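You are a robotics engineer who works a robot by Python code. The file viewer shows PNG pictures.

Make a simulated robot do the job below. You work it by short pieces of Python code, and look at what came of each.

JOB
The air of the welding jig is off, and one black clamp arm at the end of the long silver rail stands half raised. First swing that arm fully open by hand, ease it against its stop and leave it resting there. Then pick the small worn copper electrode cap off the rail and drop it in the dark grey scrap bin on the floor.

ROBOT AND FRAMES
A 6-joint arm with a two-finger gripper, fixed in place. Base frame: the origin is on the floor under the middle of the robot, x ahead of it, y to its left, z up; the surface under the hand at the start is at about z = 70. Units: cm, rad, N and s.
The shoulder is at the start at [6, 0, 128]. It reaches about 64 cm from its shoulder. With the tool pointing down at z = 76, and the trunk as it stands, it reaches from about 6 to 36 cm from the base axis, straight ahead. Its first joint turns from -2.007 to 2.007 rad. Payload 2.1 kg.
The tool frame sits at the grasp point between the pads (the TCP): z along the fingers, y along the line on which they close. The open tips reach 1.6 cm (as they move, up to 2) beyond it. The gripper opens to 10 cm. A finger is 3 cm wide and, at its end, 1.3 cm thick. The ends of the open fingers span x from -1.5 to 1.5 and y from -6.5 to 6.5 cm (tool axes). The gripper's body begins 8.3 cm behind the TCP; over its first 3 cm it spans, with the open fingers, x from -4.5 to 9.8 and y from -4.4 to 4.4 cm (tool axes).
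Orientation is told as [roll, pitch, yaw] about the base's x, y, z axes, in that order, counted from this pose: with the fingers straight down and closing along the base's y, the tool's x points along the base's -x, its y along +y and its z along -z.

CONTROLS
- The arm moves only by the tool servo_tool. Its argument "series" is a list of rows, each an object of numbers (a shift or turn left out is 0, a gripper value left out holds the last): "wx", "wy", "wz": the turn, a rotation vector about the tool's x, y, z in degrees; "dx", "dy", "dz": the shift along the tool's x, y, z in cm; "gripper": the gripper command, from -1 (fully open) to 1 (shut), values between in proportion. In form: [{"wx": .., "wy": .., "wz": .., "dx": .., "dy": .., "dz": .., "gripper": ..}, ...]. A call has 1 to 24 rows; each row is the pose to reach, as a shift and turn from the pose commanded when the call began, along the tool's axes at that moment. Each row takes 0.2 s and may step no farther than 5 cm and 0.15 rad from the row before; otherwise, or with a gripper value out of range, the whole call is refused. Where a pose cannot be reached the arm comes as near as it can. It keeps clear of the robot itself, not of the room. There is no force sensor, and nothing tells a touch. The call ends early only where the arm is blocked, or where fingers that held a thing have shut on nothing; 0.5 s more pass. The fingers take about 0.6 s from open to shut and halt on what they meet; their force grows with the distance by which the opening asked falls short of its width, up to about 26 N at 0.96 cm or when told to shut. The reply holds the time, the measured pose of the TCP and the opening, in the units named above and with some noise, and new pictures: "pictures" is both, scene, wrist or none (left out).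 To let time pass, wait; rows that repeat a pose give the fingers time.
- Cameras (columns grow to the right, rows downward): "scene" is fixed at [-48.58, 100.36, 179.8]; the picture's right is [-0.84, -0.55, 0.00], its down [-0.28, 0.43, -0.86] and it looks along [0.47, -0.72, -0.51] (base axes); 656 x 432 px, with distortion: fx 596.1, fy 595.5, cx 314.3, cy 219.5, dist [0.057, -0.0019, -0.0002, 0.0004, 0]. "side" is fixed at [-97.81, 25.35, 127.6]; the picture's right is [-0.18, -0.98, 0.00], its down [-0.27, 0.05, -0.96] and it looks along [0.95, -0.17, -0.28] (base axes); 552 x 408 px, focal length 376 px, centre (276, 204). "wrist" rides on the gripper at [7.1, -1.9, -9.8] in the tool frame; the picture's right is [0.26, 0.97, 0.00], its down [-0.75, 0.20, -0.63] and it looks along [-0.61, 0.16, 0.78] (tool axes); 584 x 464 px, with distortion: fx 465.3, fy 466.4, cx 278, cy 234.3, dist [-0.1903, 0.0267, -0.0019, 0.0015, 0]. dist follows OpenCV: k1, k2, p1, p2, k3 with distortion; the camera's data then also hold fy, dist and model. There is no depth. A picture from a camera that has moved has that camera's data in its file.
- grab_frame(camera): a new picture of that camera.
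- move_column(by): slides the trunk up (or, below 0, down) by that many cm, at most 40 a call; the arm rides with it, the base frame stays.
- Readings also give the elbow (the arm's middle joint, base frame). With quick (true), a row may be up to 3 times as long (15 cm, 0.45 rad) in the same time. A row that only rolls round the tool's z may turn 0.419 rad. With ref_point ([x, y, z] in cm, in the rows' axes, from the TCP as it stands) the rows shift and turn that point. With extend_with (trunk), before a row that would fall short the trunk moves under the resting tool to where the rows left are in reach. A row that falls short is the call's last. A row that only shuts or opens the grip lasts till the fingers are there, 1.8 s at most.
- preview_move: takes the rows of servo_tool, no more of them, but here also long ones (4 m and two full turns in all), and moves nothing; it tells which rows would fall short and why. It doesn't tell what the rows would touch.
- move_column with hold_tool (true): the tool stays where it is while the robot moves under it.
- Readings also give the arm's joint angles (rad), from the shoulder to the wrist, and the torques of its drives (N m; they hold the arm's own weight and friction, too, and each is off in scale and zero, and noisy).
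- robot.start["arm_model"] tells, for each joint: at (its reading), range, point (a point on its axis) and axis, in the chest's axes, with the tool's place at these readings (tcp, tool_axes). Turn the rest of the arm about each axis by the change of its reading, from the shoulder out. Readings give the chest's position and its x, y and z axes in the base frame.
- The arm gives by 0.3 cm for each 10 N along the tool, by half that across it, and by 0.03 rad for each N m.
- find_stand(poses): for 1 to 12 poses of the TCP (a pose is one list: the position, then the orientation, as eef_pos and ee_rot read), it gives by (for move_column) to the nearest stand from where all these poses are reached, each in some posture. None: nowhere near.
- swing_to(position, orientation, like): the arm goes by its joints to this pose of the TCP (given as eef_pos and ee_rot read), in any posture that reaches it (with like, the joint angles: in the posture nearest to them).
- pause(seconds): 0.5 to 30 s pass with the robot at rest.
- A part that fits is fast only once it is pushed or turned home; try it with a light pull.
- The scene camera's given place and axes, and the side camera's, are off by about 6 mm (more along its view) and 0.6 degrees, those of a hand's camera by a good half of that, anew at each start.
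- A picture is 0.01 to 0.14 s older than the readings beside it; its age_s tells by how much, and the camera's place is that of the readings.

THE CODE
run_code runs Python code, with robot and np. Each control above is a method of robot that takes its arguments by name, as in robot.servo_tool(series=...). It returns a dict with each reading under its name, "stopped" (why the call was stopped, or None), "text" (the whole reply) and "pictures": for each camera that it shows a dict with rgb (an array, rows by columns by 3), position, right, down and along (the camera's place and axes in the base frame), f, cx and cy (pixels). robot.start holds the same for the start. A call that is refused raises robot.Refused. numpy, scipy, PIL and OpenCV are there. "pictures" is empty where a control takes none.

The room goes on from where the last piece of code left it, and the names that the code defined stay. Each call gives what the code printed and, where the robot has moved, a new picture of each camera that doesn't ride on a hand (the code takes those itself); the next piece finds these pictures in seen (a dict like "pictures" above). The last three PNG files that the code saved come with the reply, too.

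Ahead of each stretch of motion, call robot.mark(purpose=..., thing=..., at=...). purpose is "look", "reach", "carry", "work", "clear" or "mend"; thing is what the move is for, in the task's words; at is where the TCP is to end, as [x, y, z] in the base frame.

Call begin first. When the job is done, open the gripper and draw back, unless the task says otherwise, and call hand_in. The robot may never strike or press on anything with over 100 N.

Request:
begin()

```text
The code runs in /workdir/runs/start0.
clock: 0.0
eef_pos: [31.64, 10.58, 136.09]
ee_rot: [0.0, 0.0, -0.001]
opening: 10.0
joint angles: [-0.393, 0.346, 0.0, 0.829, 0.0, 1.965, 0.393]
joint torques: [-0.13, -7.03, 0.06, -2.21, 0.02, 0.02, 0.01]
elbow: [15.43, 3.95, 147.71]
trunk travel left (down, up): [-91.5, 7.5]
chest position: [0.04, 0.06, 127.97]
chest axes: [[1.0, 0.0, 0.0], [0.0, 1.0, -0.0002], [0.0, 0.0002, 1.0]]
at 0 s; pictures: scene, side
```

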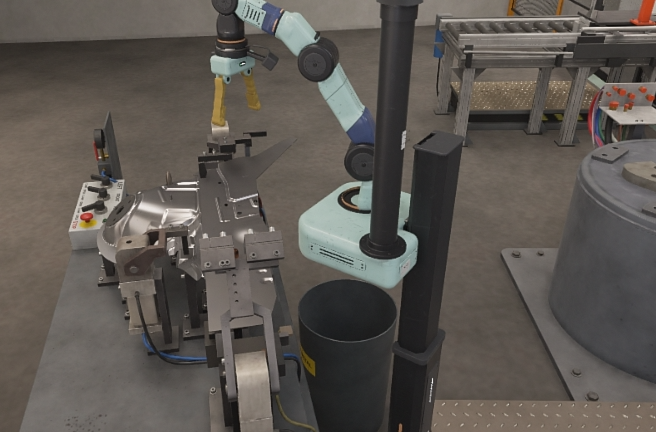

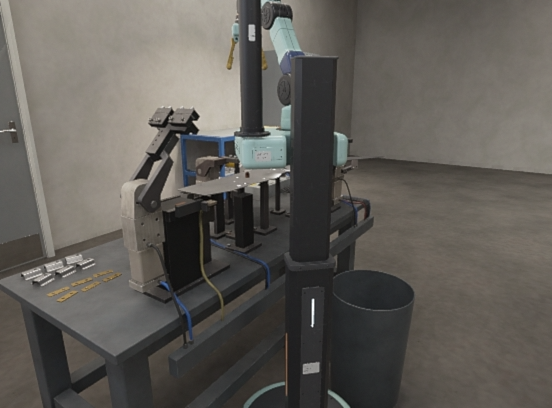

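```python
from PIL import Image
import cv2
print(robot.start.keys())
print(robot.start['arm_model'])
P={}
for c in ['scene','side','wrist']:
    r=robot.grab_frame(camera=c)
    P[c]=r['pictures'][c]
    print(c,{k:v for k,v in P[c].items() if k!='rgb'})
def save(p,name,box=None,s=2):
    im=Image.fromarray(p['rgb'] if isinstance(p,dict) else p)
    if box: im=im.crop(box)
    im=im.resize((int(im.width*s),int(im.height*s)),Image.BICUBIC)
    im.save(name)
save(P['scene'],'a.png',(130,100,370,432),4)
save(P['side'],'b.png',(100,80,320,310),5)
save(P['wrist'],'c.png',None,2)
```

```text
dict_keys(['stopped', 'text', 'clock', 'eef_pos', 'ee_rot', 'opening', 'joint angles', 'joint torques', 'elbow', 'trunk travel left (down, up)', 'chest position', 'chest axes', 'pictures', 'arm_model'])
{'at': [-0.39218, 0.34627, 0.0, 0.82955, -0.00017, 1.96576, 0.39218], 'range': [[-1.95477, 1.95477], [-0.31416, 2.70526], [0.0, 0.0], [0.03491, 2.56563], [-2.86234, 2.86234], [-2.00713, 2.00713], [-3.00197, 3.00197]], 'point': [[6.0, -0.02, -10.0], [6.0, -0.02, 0.0], [8.05, 0.83, 6.17], [15.46, 3.88, 19.53], [19.89, 5.72, 24.78], [31.58, 10.55, 30.06], [31.58, 10.55, 23.06]], 'axis': [[0.0, 0.0002, -1.0], [-0.3822, 0.9241, 0.0002], [0.0, 0.0, 0.0], [-0.3822, 0.9241, 0.0002], [0.8529, 0.3527, 0.3849], [-0.3821, 0.9241, 0.0001], [0.0, 0.0001, -1.0]], 'slides': [False, False, False, False, False, False, False], 'tcp': [31.58, 10.55, 8.06], 'tool_axes': [[-1.0, 0.0, 0.0], [0.0, 1.0, 0.0001], [0.0, 0.0001, -1.0]]}
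scene {'position': array([-48.58, 100.36, 179.8 ]), 'right': array([-0.8356, -0.5494,  0.    ]), 'down': array([-0.2805,  0.4267, -0.8598]), 'along': array([ 0.4723, -0.7184, -0.5106]), 'f': 596.1, 'cx': 314.3, 'cy': 219.5, 'fy': 595.5, 'dist': array([ 0.057 , -0.0019, -0.0002,  0.0004,  0.    ]), 'model': 'radial', 'age_s': 0.116}
side {'position': array([-97.81,  25.35, 127.6 ]), 'right': array([-0.1805, -0.9836,  0.    ]), 'down': array([-0.2708,  0.0497, -0.9613]), 'along': array([ 0.9456, -0.1735, -0.2753]), 'f': 376.4, 'cx': 276.0, 'cy': 204.0, 'age_s': 0.123}
wrist {'position': array([ 24.53,   8.64, 145.88]), 'right': array([-2.570e-01,  9.664e-01, -8.000e-04]), 'down': array([0.7515, 0.2003, 0.6286]), 'along': array([ 0.6077,  0.161 , -0.7777]), 'f': 465.3, 'cx': 278.0, 'cy': 234.3, 'fy': 466.4, 'dist': array([-0.1903,  0.0267, -0.0019,  0.0015,  0.    ]), 'model': 'radial', 'age_s': 0.11}
at 0 s; pictures: a.png, b.png, c.png
```

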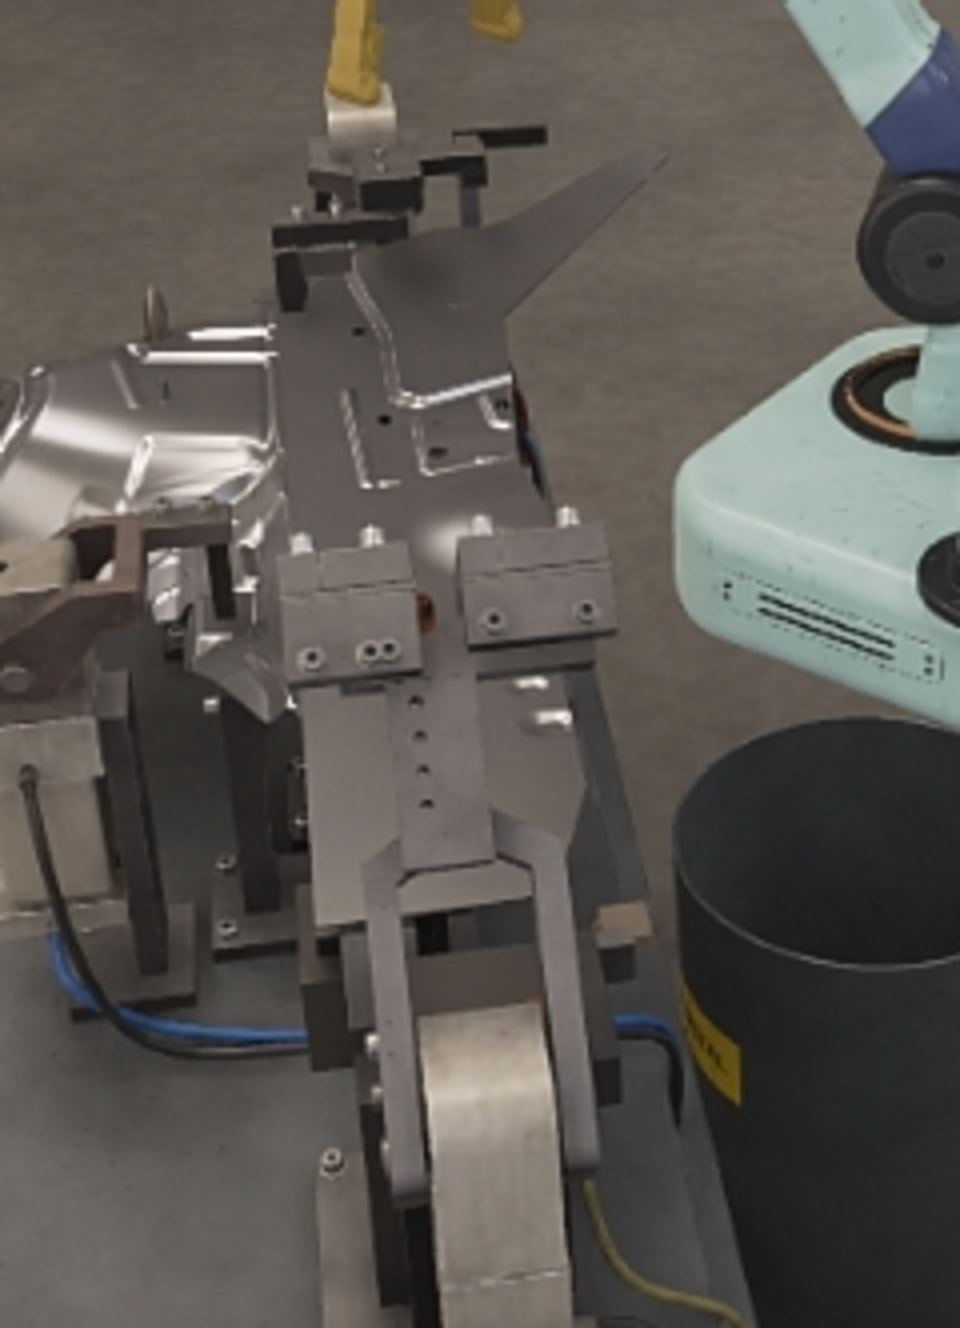

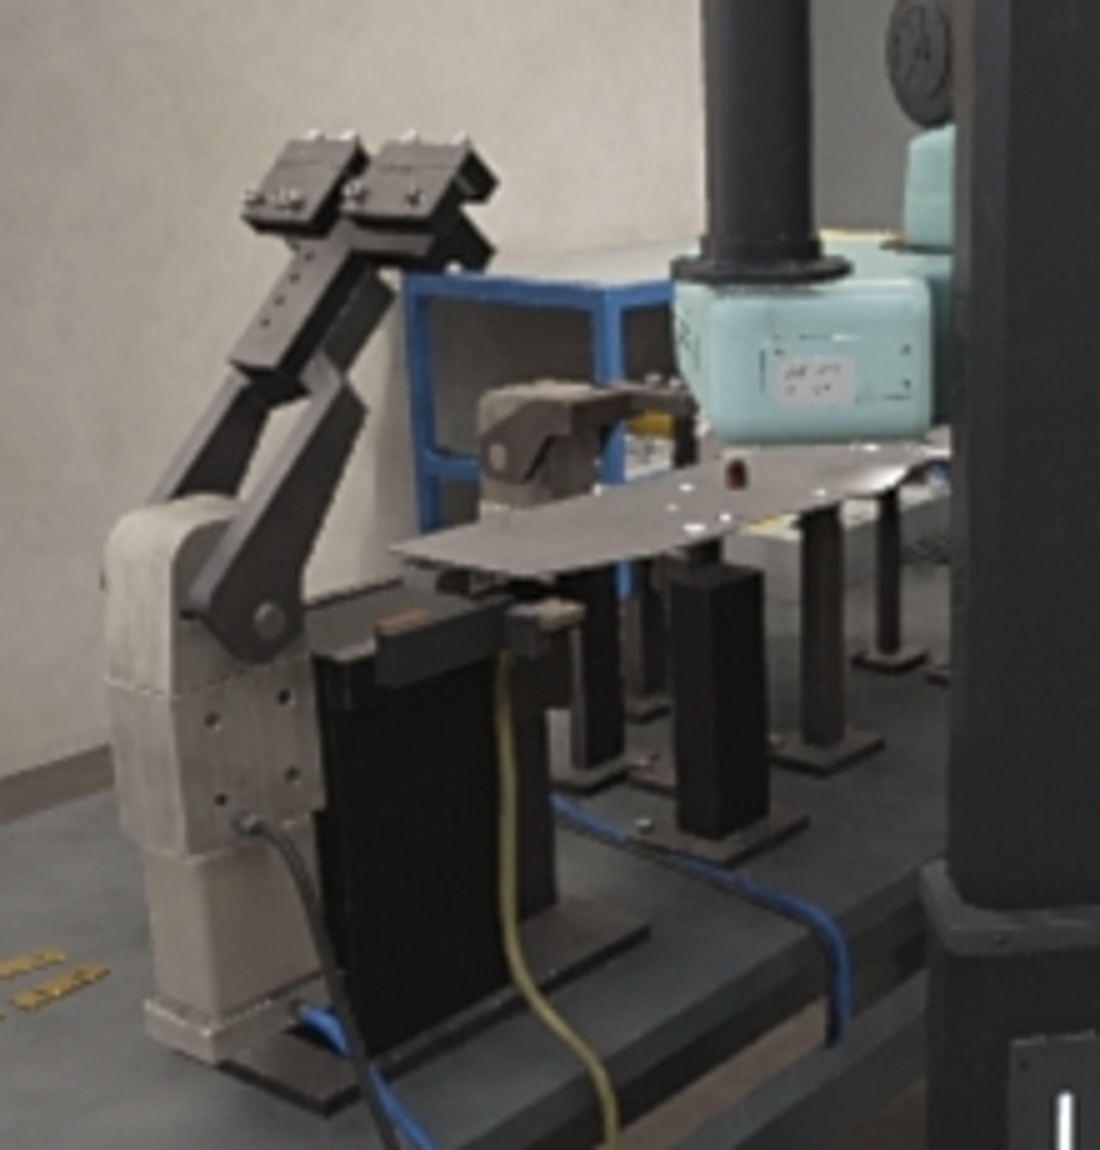

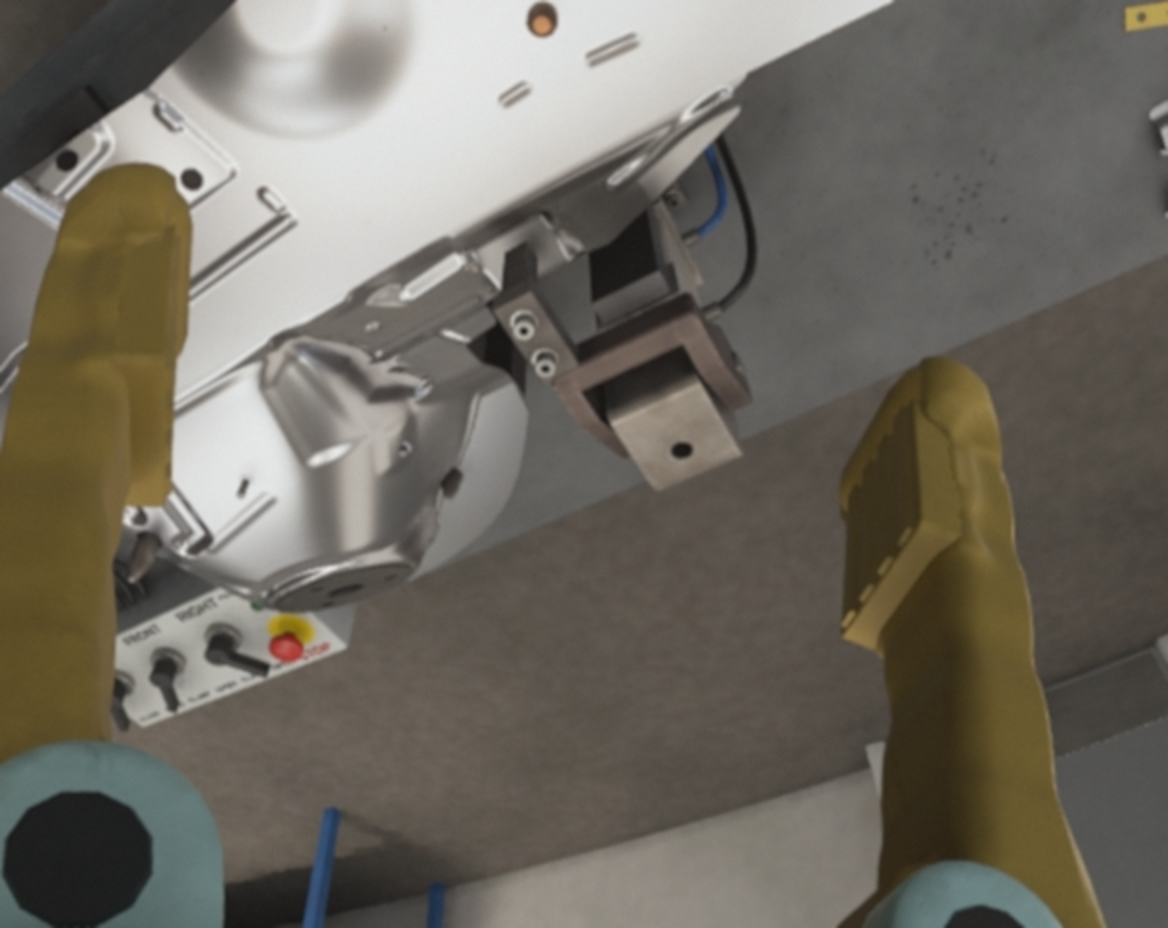

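```python
def avg(c,n=8):
    ps=[robot.grab_frame(camera=c)['pictures'][c] for i in range(n)]
    p=dict(ps[-1]); p['rgb']=np.mean([q['rgb'].astype(float) for q in ps],0).round().astype(np.uint8)
    for k in ['position','right','down','along']:
        p[k]=np.mean([q[k] for q in ps],0)
    return p
def KD(p):
    K=np.array([[p['f'],0,p['cx']],[0,p.get('fy',p['f']),p['cy']],[0,0,1.]])
    return K,np.array(p.get('dist',np.zeros(5)),float)
def RM(p): return np.array([p['right'],p['down'],p['along']],float)
def ray(p,uv):
    K,D=KD(p)
    x=cv2.undistortPointsIter(np.array([[uv]],float),K,D,None,None,(3,100,1e-9))[0,0]
    d=RM(p).T@np.array([x[0],x[1],1]); return np.array(p['position'],float),d/np.linalg.norm(d)
def proj(p,X):
    K,D=KD(p); X=np.atleast_2d(np.array(X,float))
    Y=(X-p['position'])@RM(p).T
    return cv2.projectPoints(Y,np.zeros(3),np.zeros(3),K,D)[0][:,0]
def tri(*obs):
    A=np.zeros((3,3));b=np.zeros(3);rs=[]
    for p,uv in obs:
        o,d=ray(p,uv);M=np.eye(3)-np.outer(d,d);A+=M;b+=M@o;rs.append((o,M))
    X=np.linalg.solve(A,b)
    return X,[float(np.linalg.norm(M@(X-o))) for o,M in rs]
def onz(p,uv,z):
    o,d=ray(p,uv);return o+d*(z-o[2])/d[2]
from PIL import ImageDraw
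def zoom(p,name,box,s,pts=None,gamma=1.0,grid=10,lines=None):
    a=p['rgb'].astype(float)/255
    a=(a**gamma*255).astype(np.uint8)
    im=Image.fromarray(a).crop(box); im=im.resize((im.width*s,im.height*s),Image.LANCZOS)
    d=ImageDraw.Draw(im)
    f=lambda u,v:((u-box[0]+.5)*s,(v-box[1]+.5)*s)
    if grid:
        for u in range(-(-box[0]//grid)*grid,box[2],grid):
            x,_=f(u,0); d.line([(x,0),(x,8)],fill='yellow'); d.text((x+2,8),str(u),fill='yellow')
        for v in range(-(-box[1]//grid)*grid,box[3],grid):
            _,y=f(0,v); d.line([(0,y),(8,y)],fill='yellow'); d.text((10,y-5),str(v),fill='yellow')
    if pts is not None:
        for u,v in proj(p,pts):
            x,y=f(u,v); d.ellipse([x-3,y-3,x+3,y+3],outline='red')
    if lines is not None:
        for L in lines:
            d.line([f(u,v) for u,v in proj(p,L)],fill=(0,255,0))
    im.save(name)
np.set_printoptions(precision=2,suppress=True,linewidth=150)
S0=avg('scene');D0=avg('side');W0=avg('wrist',3)
zoom(S0,'a.png',(185,215,305,432),6,gamma=.8)
zoom(D0,'b.png',(112,95,222,225),9,gamma=.7)
print(tri((S0,(236,253)),(D0,(247,174.2)),(W0,(270.7,9.5))))
```

```text
(array([ 33.59,  11.04, 100.24]), [1.1192908895936444, 0.9422177931632729, 0.8676215868835009])
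at 0 s; pictures: a.png, b.png
```

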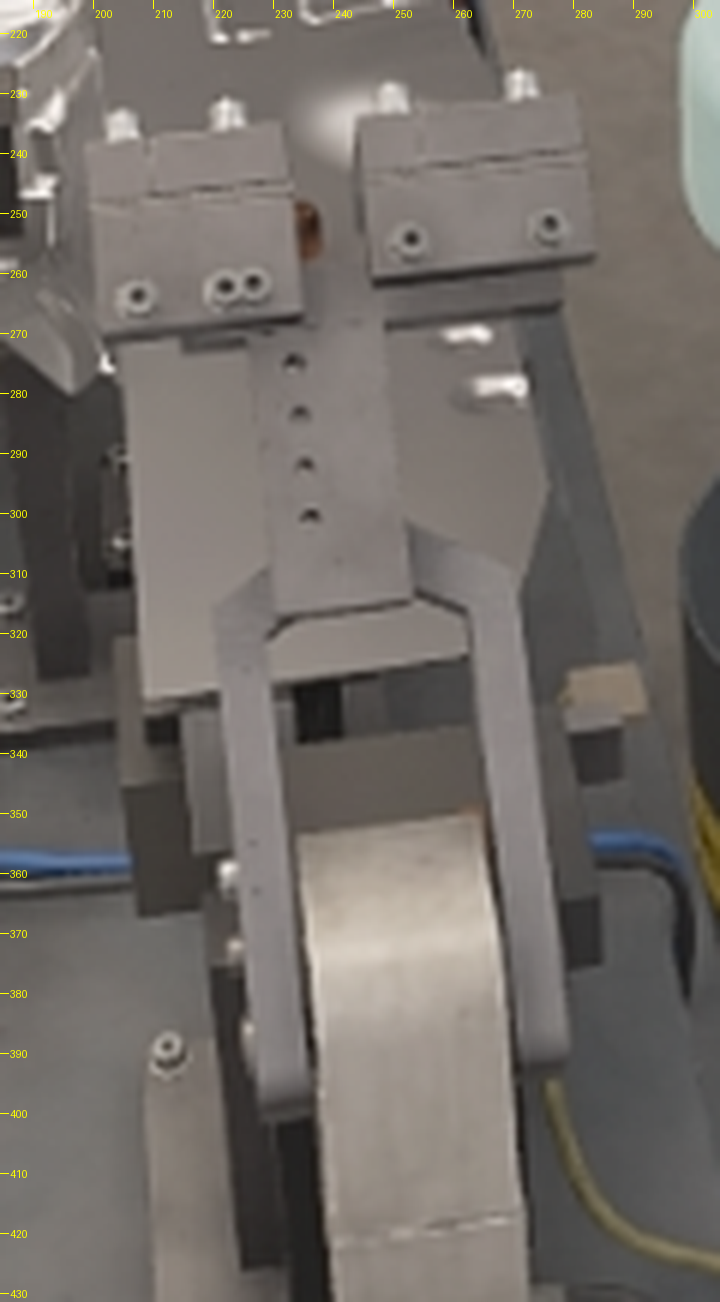

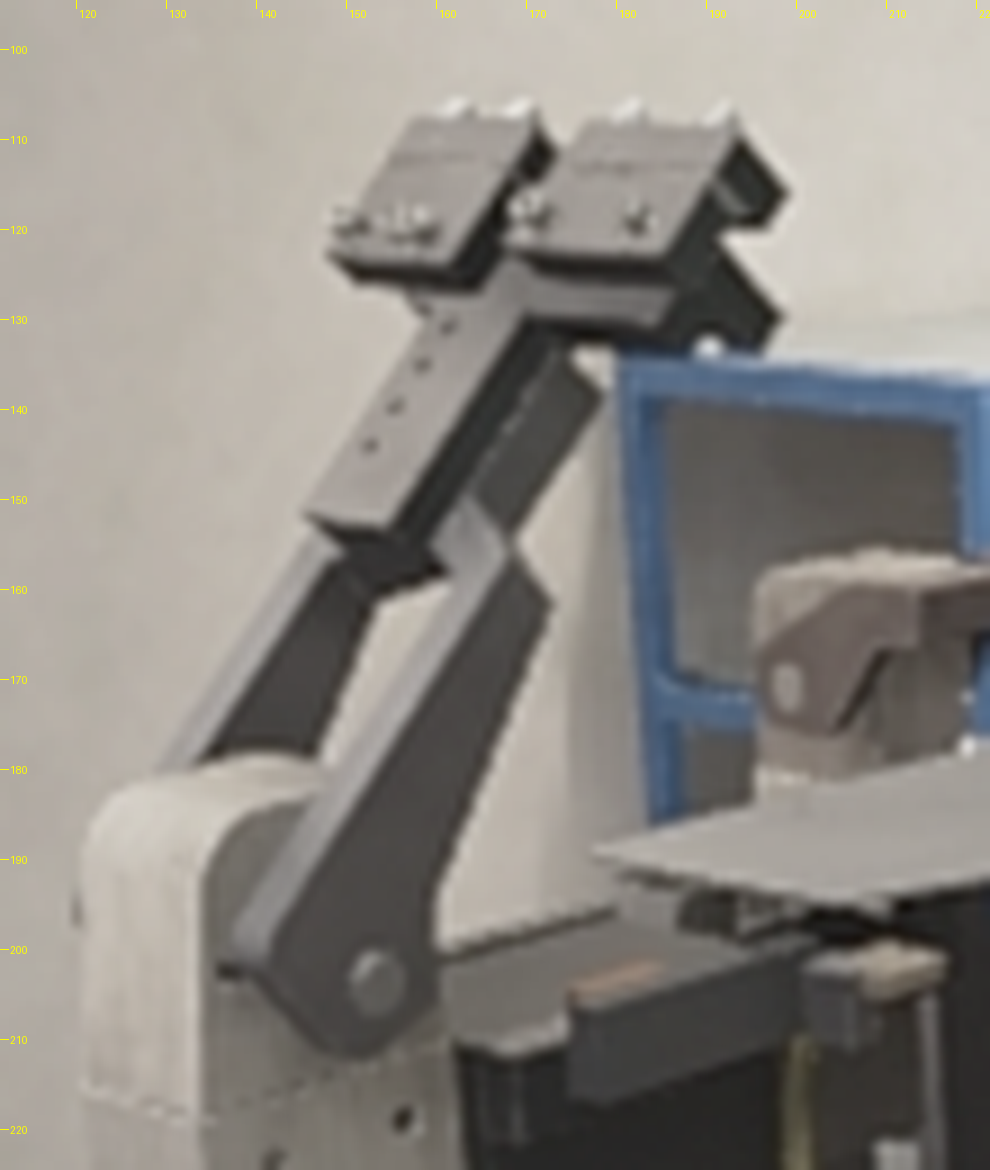

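```python
sc=lambda x,y:(185+x/6-.5,215+y/6-.5)
sd=lambda x,y:(112+x/9-.5,95+y/9-.5)
F={'h1':((294,361),(448,327)),'h2':((300,412),(423,364)),'h3':((305,464),(395,406)),'h4':((310,515),(369,445)),
'barLL':((274,619),(305,516)),'barLR':((412,597),(385,530)),'RbBR':((596,254),(664,258)),'RbBL':((372,276),(505,250)),
'LbBL':((103,334),(328,253)),'LbBR':((303,313),(447,264)),'RbTR':((575,95),(738,125)),'LbTL':((86,143),(415,118)),'LbTR':((281,122),(535,118)),
'b1':((138,296),(350,224)),'b4':((550,224),(638,218)),'b3':((411,239),(530,215)),
't1':((122,123),(455,106)),'t2':((228,112),(520,107)),'t3':((393,95),(627,108)),'t4':((521,83),(722,113)),
'forkRend':((545,1055),(252,945)),'forkRel':((520,592),(508,548)),'crossR':((560,302),(655,318)),'crossIn':((386,322),(527,316)),'seamR':((522,1218),(200,1118)),'seamL':((330,1242),(85,1095))}
T={}
for k,(a,b) in F.items():
    X,e=tri((S0,sc(*a)),(D0,sd(*b)));T[k]=X;print(k,X,np.round(e,2))
zoom(S0,'a.png',(190,0,430,180),5)
zoom(D0,'b.png',(200,0,430,220),5,gamma=.8)
zoom(S0,'c.png',(270,250,450,432),5,gamma=.7)
```

```text
h1 [  9.68  37.34 118.47] [0.14 0.14]
h2 [  8.92  38.08 117.43] [0.16 0.16]
h3 [  8.18  38.87 116.32] [0.12 0.12]
h4 [  7.46  39.62 115.26] [0.12 0.12]
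barLL [  7.22  41.68 113.14] [0.25 0.25]
barLR [  4.39  38.97 113.17] [0.11 0.11]
RbBR [  3.62  30.61 120.76] [0.22 0.22]
RbBL [  8.23  35.35 120.83] [0.11 0.11]
LbBL [ 13.3   41.17 120.4 ] [0.22 0.22]
LbBR [  9.27  37.21 120.31] [0.19 0.19]
RbTR [  5.86  28.39 124.35] [0.24 0.24]
LbTL [ 15.93  38.5  124.41] [0.13 0.13]
LbTR [ 11.96  34.55 124.46] [0.17 0.17]
b1 [ 12.67  40.31 121.36] [0.14 0.14]
b4 [  4.72  31.32 121.81] [0.23 0.23]
b3 [  7.42  34.47 121.9 ] [0.08 0.08]
t1 [ 15.57  37.29 124.69] [0.23 0.23]
t2 [ 13.41  35.14 124.7 ] [0.24 0.24]
t3 [  9.99  31.75 124.72] [0.27 0.27]
t4 [  7.42  28.92 124.59] [0.31 0.31]
forkRend [ -2.75  42.71 102.62] [0.34 0.34]
forkRel [  2.85  35.73 112.41] [0.58 0.58]
crossR [  4.66  31.05 118.95] [0.26 0.26]
crossIn [  8.24  34.86 118.9 ] [0.1 0.1]
seamR [-3.05 44.49 97.81] [0.31 0.31]
seamL [ 1.02 48.23 97.58] [0.11 0.11]
at 0 s; pictures: a.png, b.png, c.png
```

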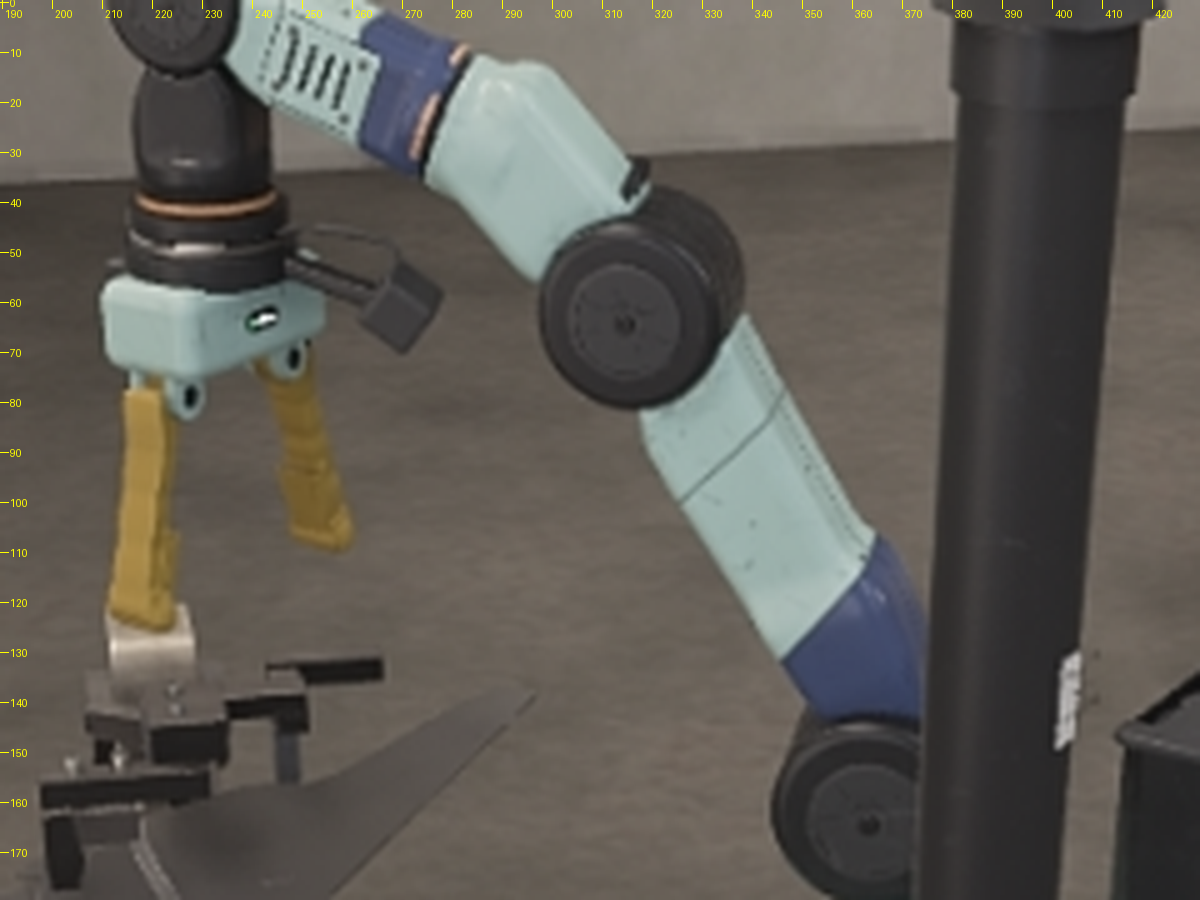

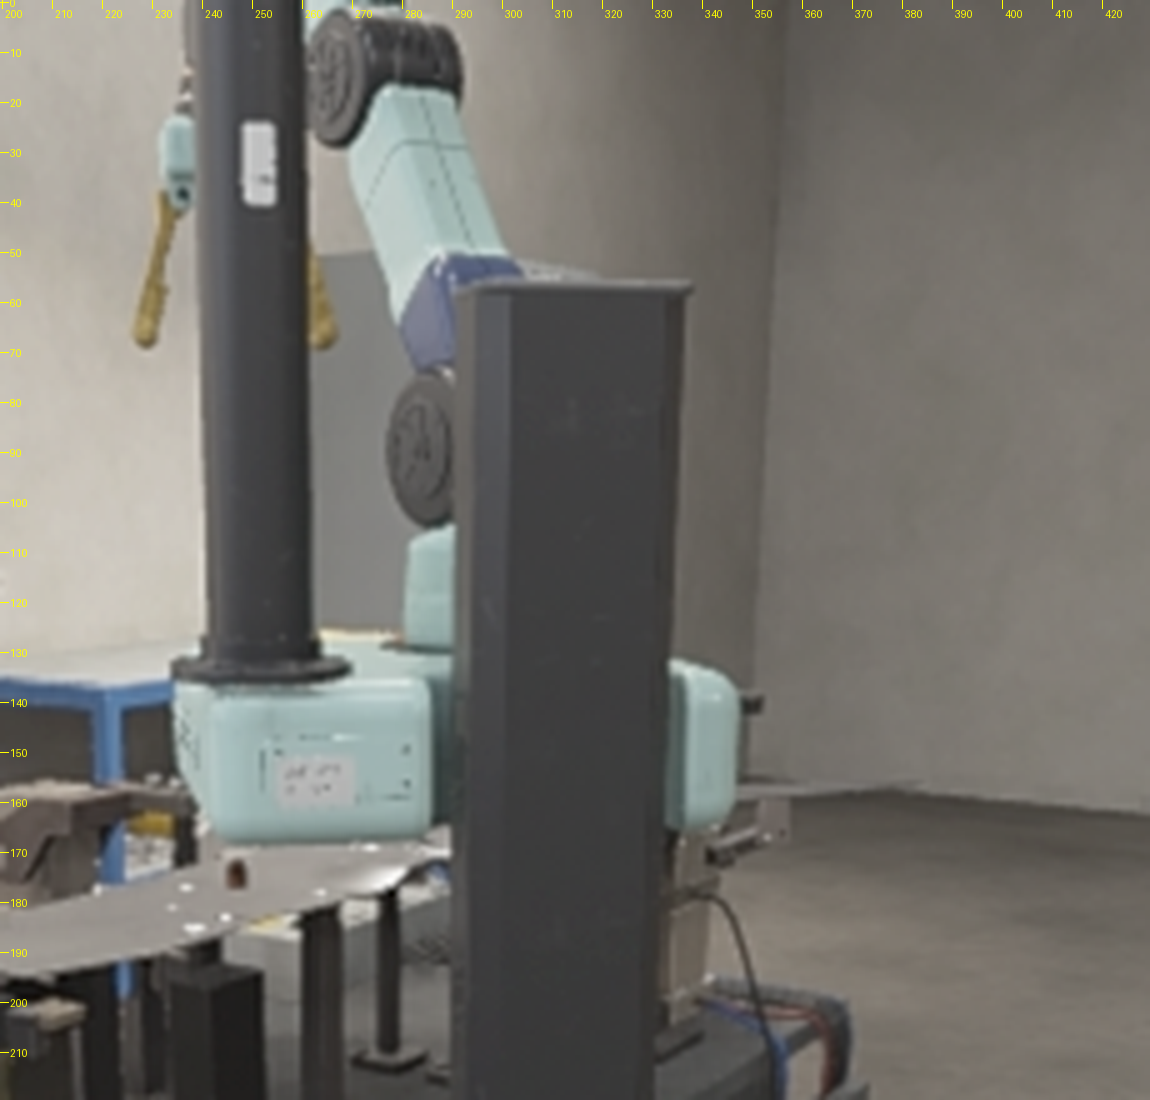

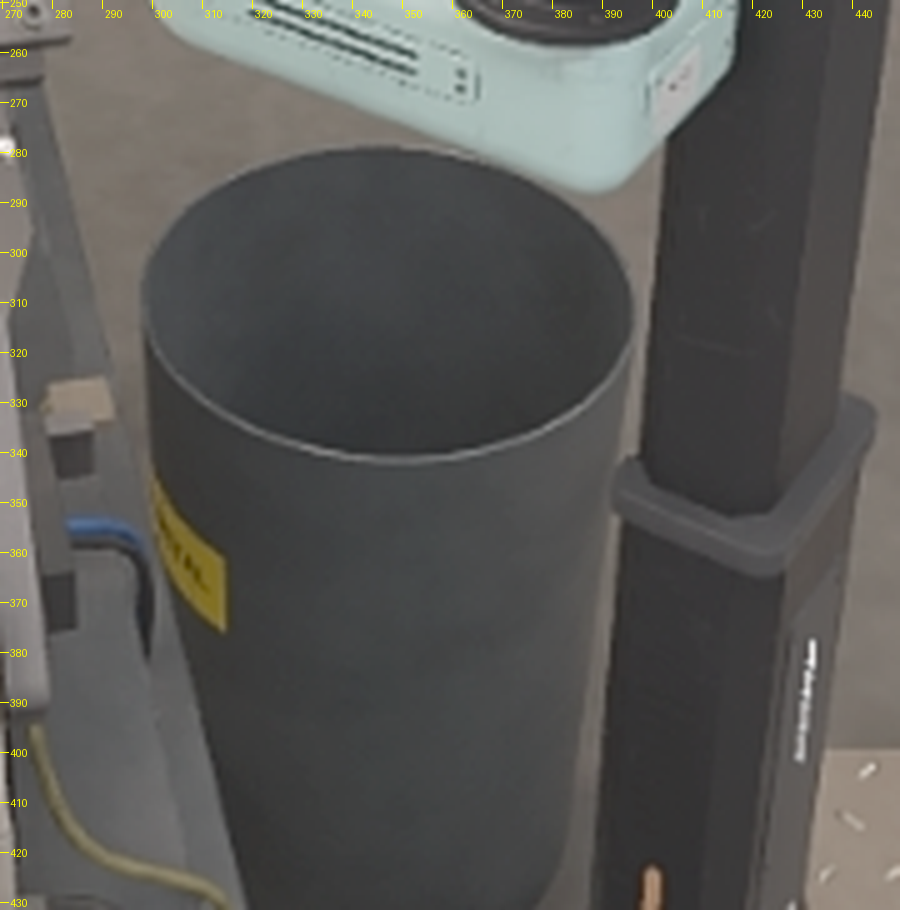

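```python
tcp=np.array(robot.start['eef_pos'])
tips=[tcp+[0,5.75,-1.6],tcp+[0,-5.75,-1.6]]
print(proj(S0,tips),proj(D0,tips),proj(W0,tips))
print(tri((S0,(217.6,124)),(D0,(228.6,68.6))),tri((S0,(253.7,108.3)),(D0,(264.2,68.8))))
# joints: axis y' = [-0.382,0.924,0]
ax=np.array([-.3822,.9241,0])
for nm,c,a,b in [('elb',[15.46,3.9,147.6],(314.5,64.5),(266,14.5)),('sh',[6,0,128],(363.3,164.3),(283.3,89))]:
    X,e=tri((S0,a),(D0,b)); d=X-c; print(nm,X,e,d-ax*(d@ax),d@ax)
zoom(D0,'a.png',(310,250,430,408),6,gamma=.7)
zoom(D0,'b.png',(225,160,275,195),18,gamma=.9)
zoom(W0,'c.png',(240,0,330,60),10,gamma=1)
```

```text
[[211.54 124.03]
 [247.25 107.55]] [[231.31  74.11]
 [266.35  74.46]] [[454.38 225.47]
 [ 83.36 142.51]]
(array([ 28.77,  17.47, 135.76]), [0.25324732003069855, 0.25324732003072314]) (array([ 28.52,   6.2 , 135.73]), [0.35812838962909704, 0.3581283896291487])
elb [ 11.75   8.18 148.25] [0.426975833621351, 0.42697583362140273] [-1.65 -0.68  0.65] 5.372001993146959
sh [  2.18   5.26 129.12] [0.32307196742266103, 0.3230719674226715] [-1.41 -0.58  1.12] 6.317660717454934
at 0 s; pictures: a.png, b.png, c.png
```

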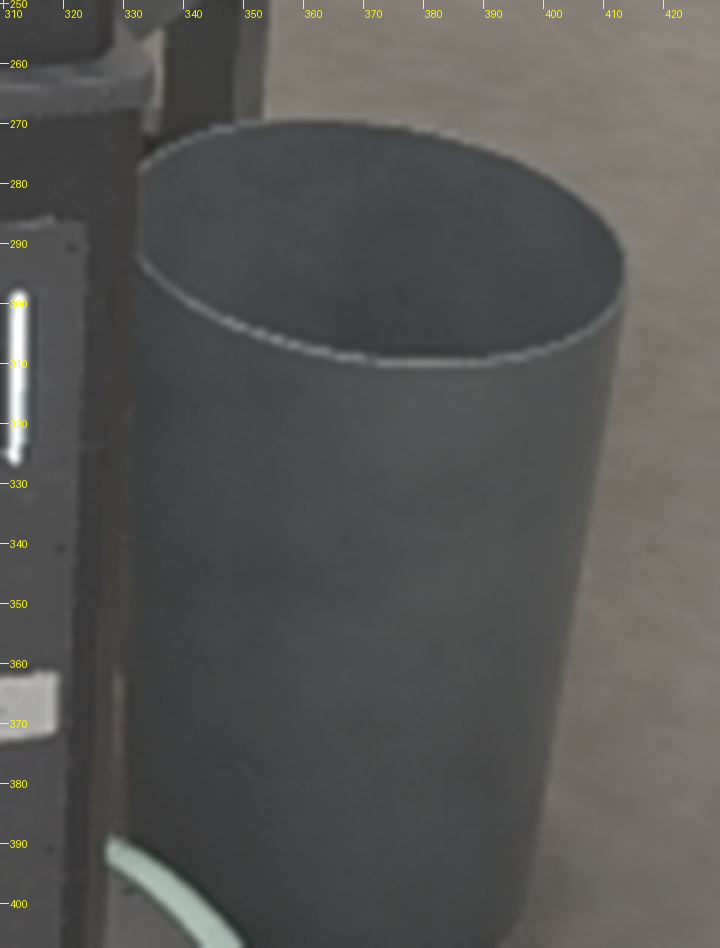

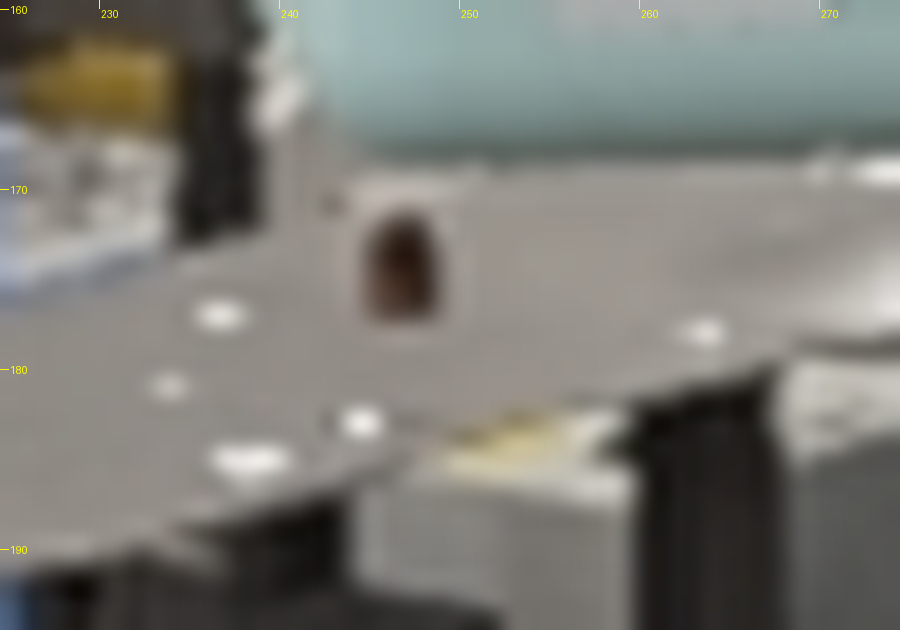

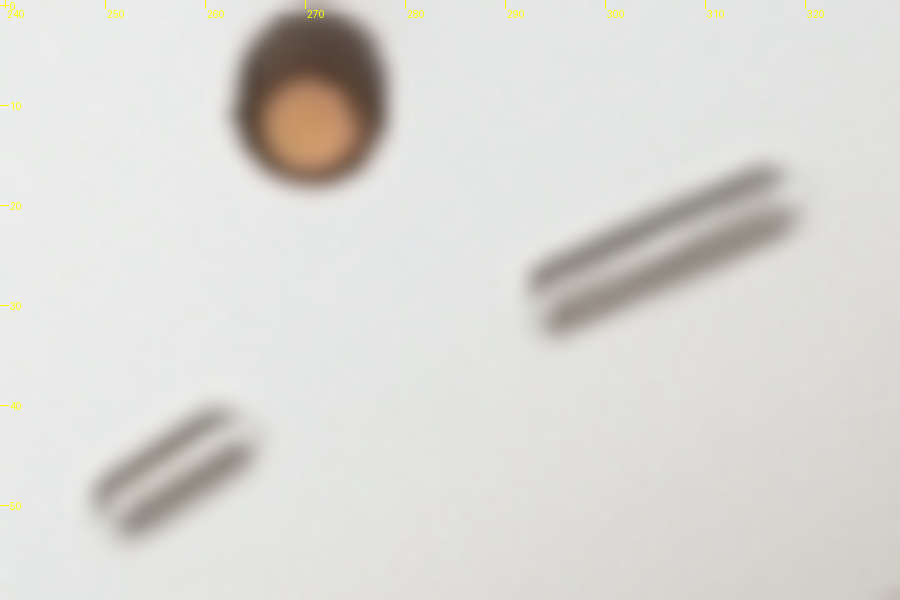

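```python
zoom(S0,'a.png',(65,170,275,300),6,gamma=.8)
zoom(W0,'b.png',(0,0,400,380),3,gamma=.9,grid=20)
im1=Image.fromarray(S0['rgb']).crop((205,60,285,130)).resize((800,700),Image.LANCZOS)
im2=Image.fromarray(D0['rgb']).crop((220,10,280,80)).resize((600,700),Image.LANCZOS)
im=Image.new('RGB',(1400,700));im.paste(im1,(0,0));im.paste(im2,(800,0));im.save('c.png')
```

```text
at 0 s; pictures: a.png, b.png, c.png
```

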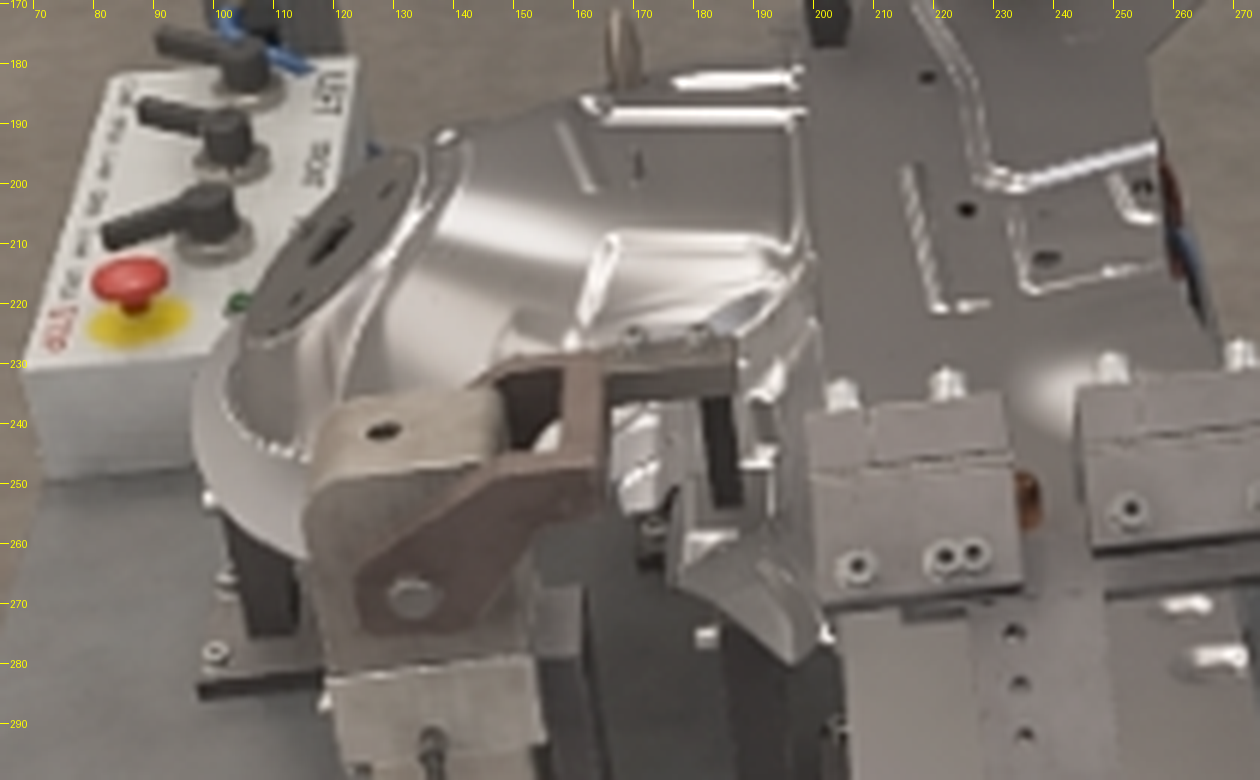

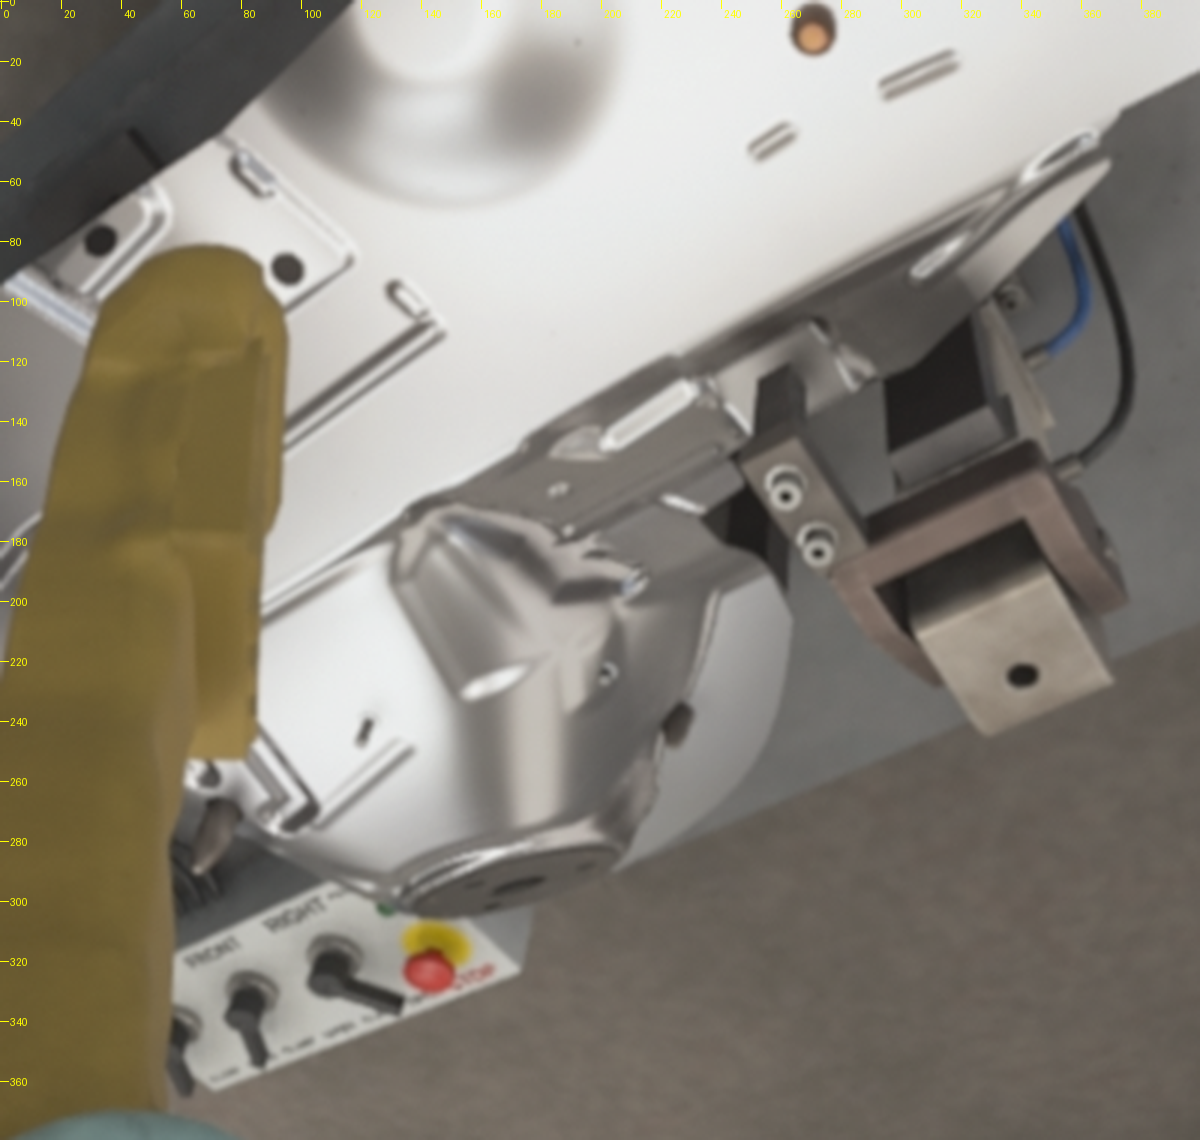

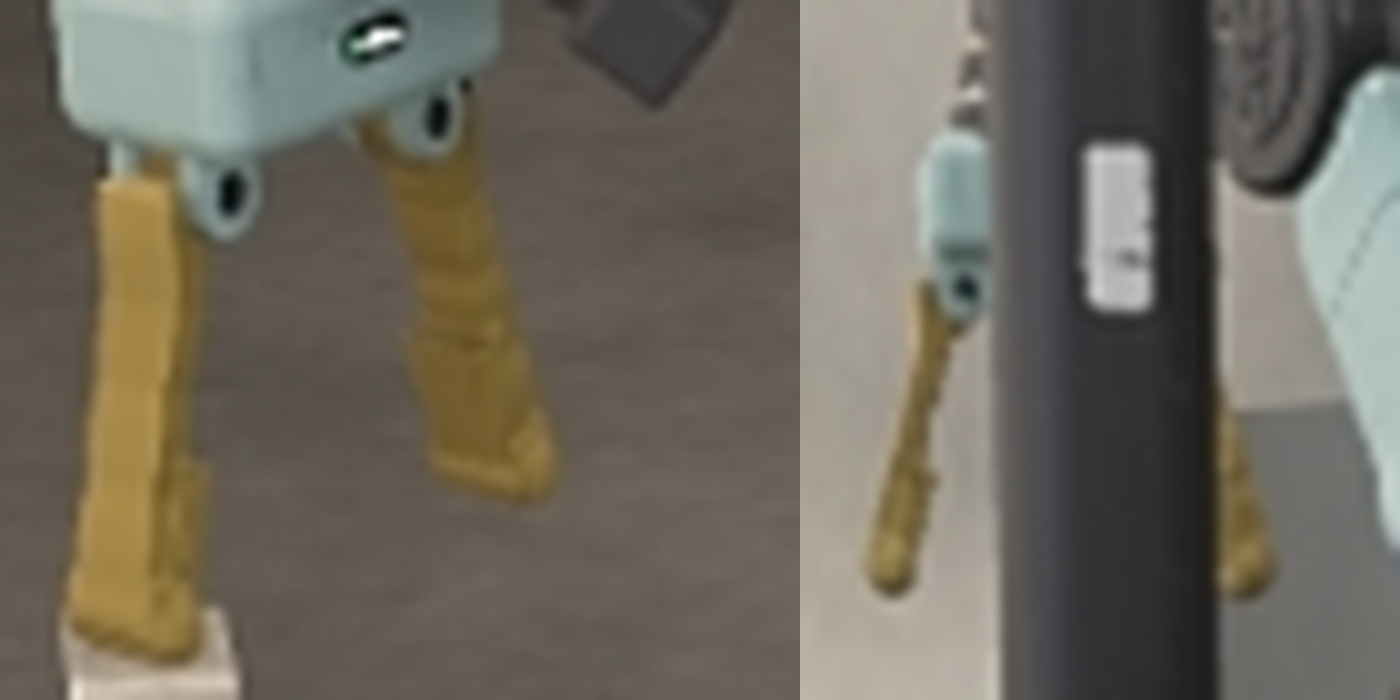

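```python
from scipy.spatial.transform import Rotation as Rot
from scipy.optimize import least_squares
R0=np.diag([-1.,1,-1])
def Rtool(rpy): return Rot.from_euler('xyz',rpy).as_matrix()@R0
def rpy_of(R): return Rot.from_matrix(R@R0).as_euler('xyz')
S0['cam']='scene';D0['cam']='side';W0['cam']='wrist'
CORR={c:np.zeros(6) for c in ['scene','side','wrist']}
def cor(p,C=None):
    c=(C or CORR)[p['cam']];q=dict(p);R=RM(p)
    u,_,vt=np.linalg.svd(R);R=u@vt
    q['position']=p['position']+R.T@c[:3]
    R2=Rot.from_rotvec(np.radians(c[3:])).as_matrix()@R
    q['right'],q['down'],q['along']=R2;return q
OBS={}  # name -> list of (pic,uv,sigma)
for k,(a,b) in F.items():
    if k in('forkRend','forkRel'):continue
    s=.5 if k[0]=='h' else 1.
    OBS[k]=[(S0,sc(*a),s),(D0,sd(*b),s)]
s2=lambda x,y:(65+x/6-.5,170+y/6-.5); w3=lambda x,y:(x/3-.5,y/3-.5)
for k,a,b in [('rh1',(1143,187),(100,241)),('rh2',(1046,259),(287,269)),('sh',(384,431),(1023,675)),('estop',(130,277),(429,972)),('green',(239,303),(388,907)),('boxc',(23,370),(521,972)),('towerh',(331,241),(518,885)),('sb1',(697,334),(786,494)),('sb2',(633,336),(818,551)),('slot',(638,166),(365,731))]:
    OBS[k]=[(S0,s2(*a),.6),(W0,w3(*b),.8)]
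OBS['captop']=[(S0,(235.0,248.5),1.),(D0,(247,171.2),.6),(W0,(270.4,12),.6)]
OBS['shc']=[(S0,(363.3,164.3),.5),(D0,(283.3,89),.8)]
OBS['elc']=[(S0,(314.5,64.5),.5),(D0,(266,14.5),.8)]
pose0=(np.array([31.63,10.59,136.06]),Rtool([0,0,0]))
TOBS=[('bolt',1,pose0,S0,(227.7,79.0),.5),('bolt',-1,pose0,S0,(248.2,71.2),.5),('bolt',1,pose0,D0,(236,38.3),.5),
('tip',1,pose0,S0,(218,121.7),.8),('tip',-1,pose0,S0,(254,105.7),.8),('tip',1,pose0,D0,(228.5,66.3),.6),('tip',-1,pose0,D0,(264.1,66.5),.6)]
LINES=[('shc',np.array([6,0,128.]),ax),('elc',np.array([15.46,3.92,147.6]),ax)]
def BA():
    names=list(OBS)
    X0=[tri(*[(cor(p),uv) for p,uv,s in OBS[k]])[0] for k in names]
    x0=np.r_[np.concatenate([CORR[c] for c in CORR]),[1.8,3.3,-8.7,5.8,.9],np.ravel(X0)]
    def res(x,verbose=False):
        C={c:x[6*i:6*i+6] for i,c in enumerate(CORR)};t=x[18:23];X=dict(zip(names,x[23:].reshape(-1,3)))
        cache={}
        def cc(p):
            if id(p) not in cache: cache[id(p)]=cor(p,C)
            return cache[id(p)]
        r=[C['scene']/[.5,.5,.9,.5,.5,.5],C['side']/[.5,.5,.9,.5,.5,.5],C['wrist']/[.3,.3,.45,.3,.3,.3],(t-[1.8,3.3,-8.7,5.8,.9])/[.5,.5,1,.15,.15]]
        for k in names:
            for p,uv,s in OBS[k]:
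                e=(proj(cc(p),X[k])[0]-uv)/s;r.append(e)
                if verbose and np.abs(e).max()>2:print(k,p['cam'],e*s)
        for nm,sg,(pos,R),p,uv,s in TOBS:
            l=[t[0],sg*t[1],t[2]] if nm=='bolt' else [0,sg*t[3],t[4]]
            e=(proj(cc(p),pos+R@l)[0]-uv)/s;r.append(e)
            if verbose:print(nm,sg,p['cam'],e*s)
        for k,c,a in LINES:
            d=X[k]-c;e=(d-a*(d@a))/.2;r.append(e)
            if verbose:print(k,e*.2,d@a)
        return np.concatenate(r)
    s=least_squares(res,x0,loss='soft_l1',f_scale=1.5)
    res(s.x,True)
    for i,c in enumerate(CORR):CORR[c]=s.x[6*i:6*i+6]
    cov=np.linalg.inv(s.jac.T@s.jac);sdv=np.sqrt(np.diag(cov))
    print(CORR,s.x[18:23])
    return dict(zip(names,s.x[23:].reshape(-1,3))),dict(zip(names,sdv[23:].reshape(-1,3)))
X,SD=BA()
for k in X:print(k,X[k],SD[k])
```

```text
bolt 1 scene [0.01 0.11]
bolt -1 scene [0.04 0.04]
bolt 1 side [ 0.03 -0.31]
tip 1 scene [-0.26 -0.06]
tip -1 scene [-0.4  -0.25]
tip 1 side [-0.04  0.16]
tip -1 side [-0.01  0.3 ]
shc [-0.04 -0.02  0.04] 4.367349803957278
elc [ 0.03  0.01 -0.1 ] 3.2938814972391244
{'scene': array([-0.29,  0.07, -0.49, -0.12,  0.39,  0.35]), 'side': array([ 0.1 ,  0.16,  0.34,  0.62, -0.23, -0.2 ]), 'wrist': array([ 0.13,  0.28,  0.12,  0.19, -0.14,  0.02])} [ 1.23  3.2  -7.48  5.79  0.86]
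h1 [ 11.65  36.78 117.16] [0.27 0.22 0.22]
h2 [ 10.85  37.55 116.11] [0.27 0.22 0.23]
h3 [ 10.07  38.35 114.99] [0.28 0.22 0.23]
h4 [  9.31  39.12 113.93] [0.28 0.23 0.24]
barLL [  9.03  41.26 111.72] [0.37 0.3  0.33]
barLR [  6.13  38.47 111.84] [0.36 0.29 0.31]
RbBR [  5.45  29.95 119.54] [0.33 0.27 0.26]
RbBL [ 10.18  34.74 119.59] [0.34 0.28 0.28]
LbBL [ 15.4   40.69 119.04] [0.37 0.28 0.3 ]
LbBR [ 11.25  36.65 119.02] [0.35 0.28 0.28]
RbTR [  7.81  27.66 123.17] [0.32 0.27 0.25]
LbTL [ 18.18  37.92 123.13] [0.36 0.27 0.28]
LbTR [ 14.08  33.91 123.23] [0.34 0.27 0.26]
b1 [ 14.76  39.79 120.06] [0.36 0.28 0.28]
b4 [  6.59  30.67 120.6 ] [0.33 0.27 0.26]
b3 [  9.36  33.84 120.7 ] [0.34 0.28 0.27]
t1 [ 17.82  36.71 123.39] [0.36 0.28 0.27]
t2 [ 15.59  34.52 123.42] [0.35 0.27 0.27]
t3 [ 12.06  31.08 123.48] [0.34 0.27 0.26]
t4 [  9.42  28.21 123.38] [0.33 0.28 0.25]
crossR [  6.5   30.42 117.68] [0.34 0.28 0.27]
crossIn [ 10.18  34.25 117.63] [0.35 0.28 0.28]
seamR [-1.7  44.2  96.29] [0.41 0.34 0.43]
seamL [ 2.48 47.97 96.06] [0.42 0.33 0.41]
rh1 [ 47.92 -13.12  98.41] [0.47 0.45 0.52]
rh2 [47.82 -5.91 97.95] [0.43 0.36 0.47]
sh [ 55.86  24.96 102.11] [0.41 0.25 0.38]
estop [109.6    0.15  79.73] [1.15 0.57 0.84]
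green [105.89  -3.65  77.42] [1.15 0.59 0.87]
boxc [110.93   6.82  76.81] [1.14 0.52 0.85]
towerh [82.84  6.36 93.52] [0.71 0.38 0.57]
sb1 [ 49.64  13.73 103.14] [0.38 0.25 0.36]
sb2 [ 51.6   15.41 103.23] [0.39 0.25 0.37]
slot [69.39 -1.52 98.22] [0.61 0.38 0.51]
captop [ 34.91  10.84 100.06] [0.31 0.24 0.31]
shc [  4.29   4.02 128.04] [0.19 0.25 0.15]
elc [ 14.23   6.98 147.5 ] [0.2  0.26 0.14]
at 0 s; pictures: none, as the robot has not moved
```

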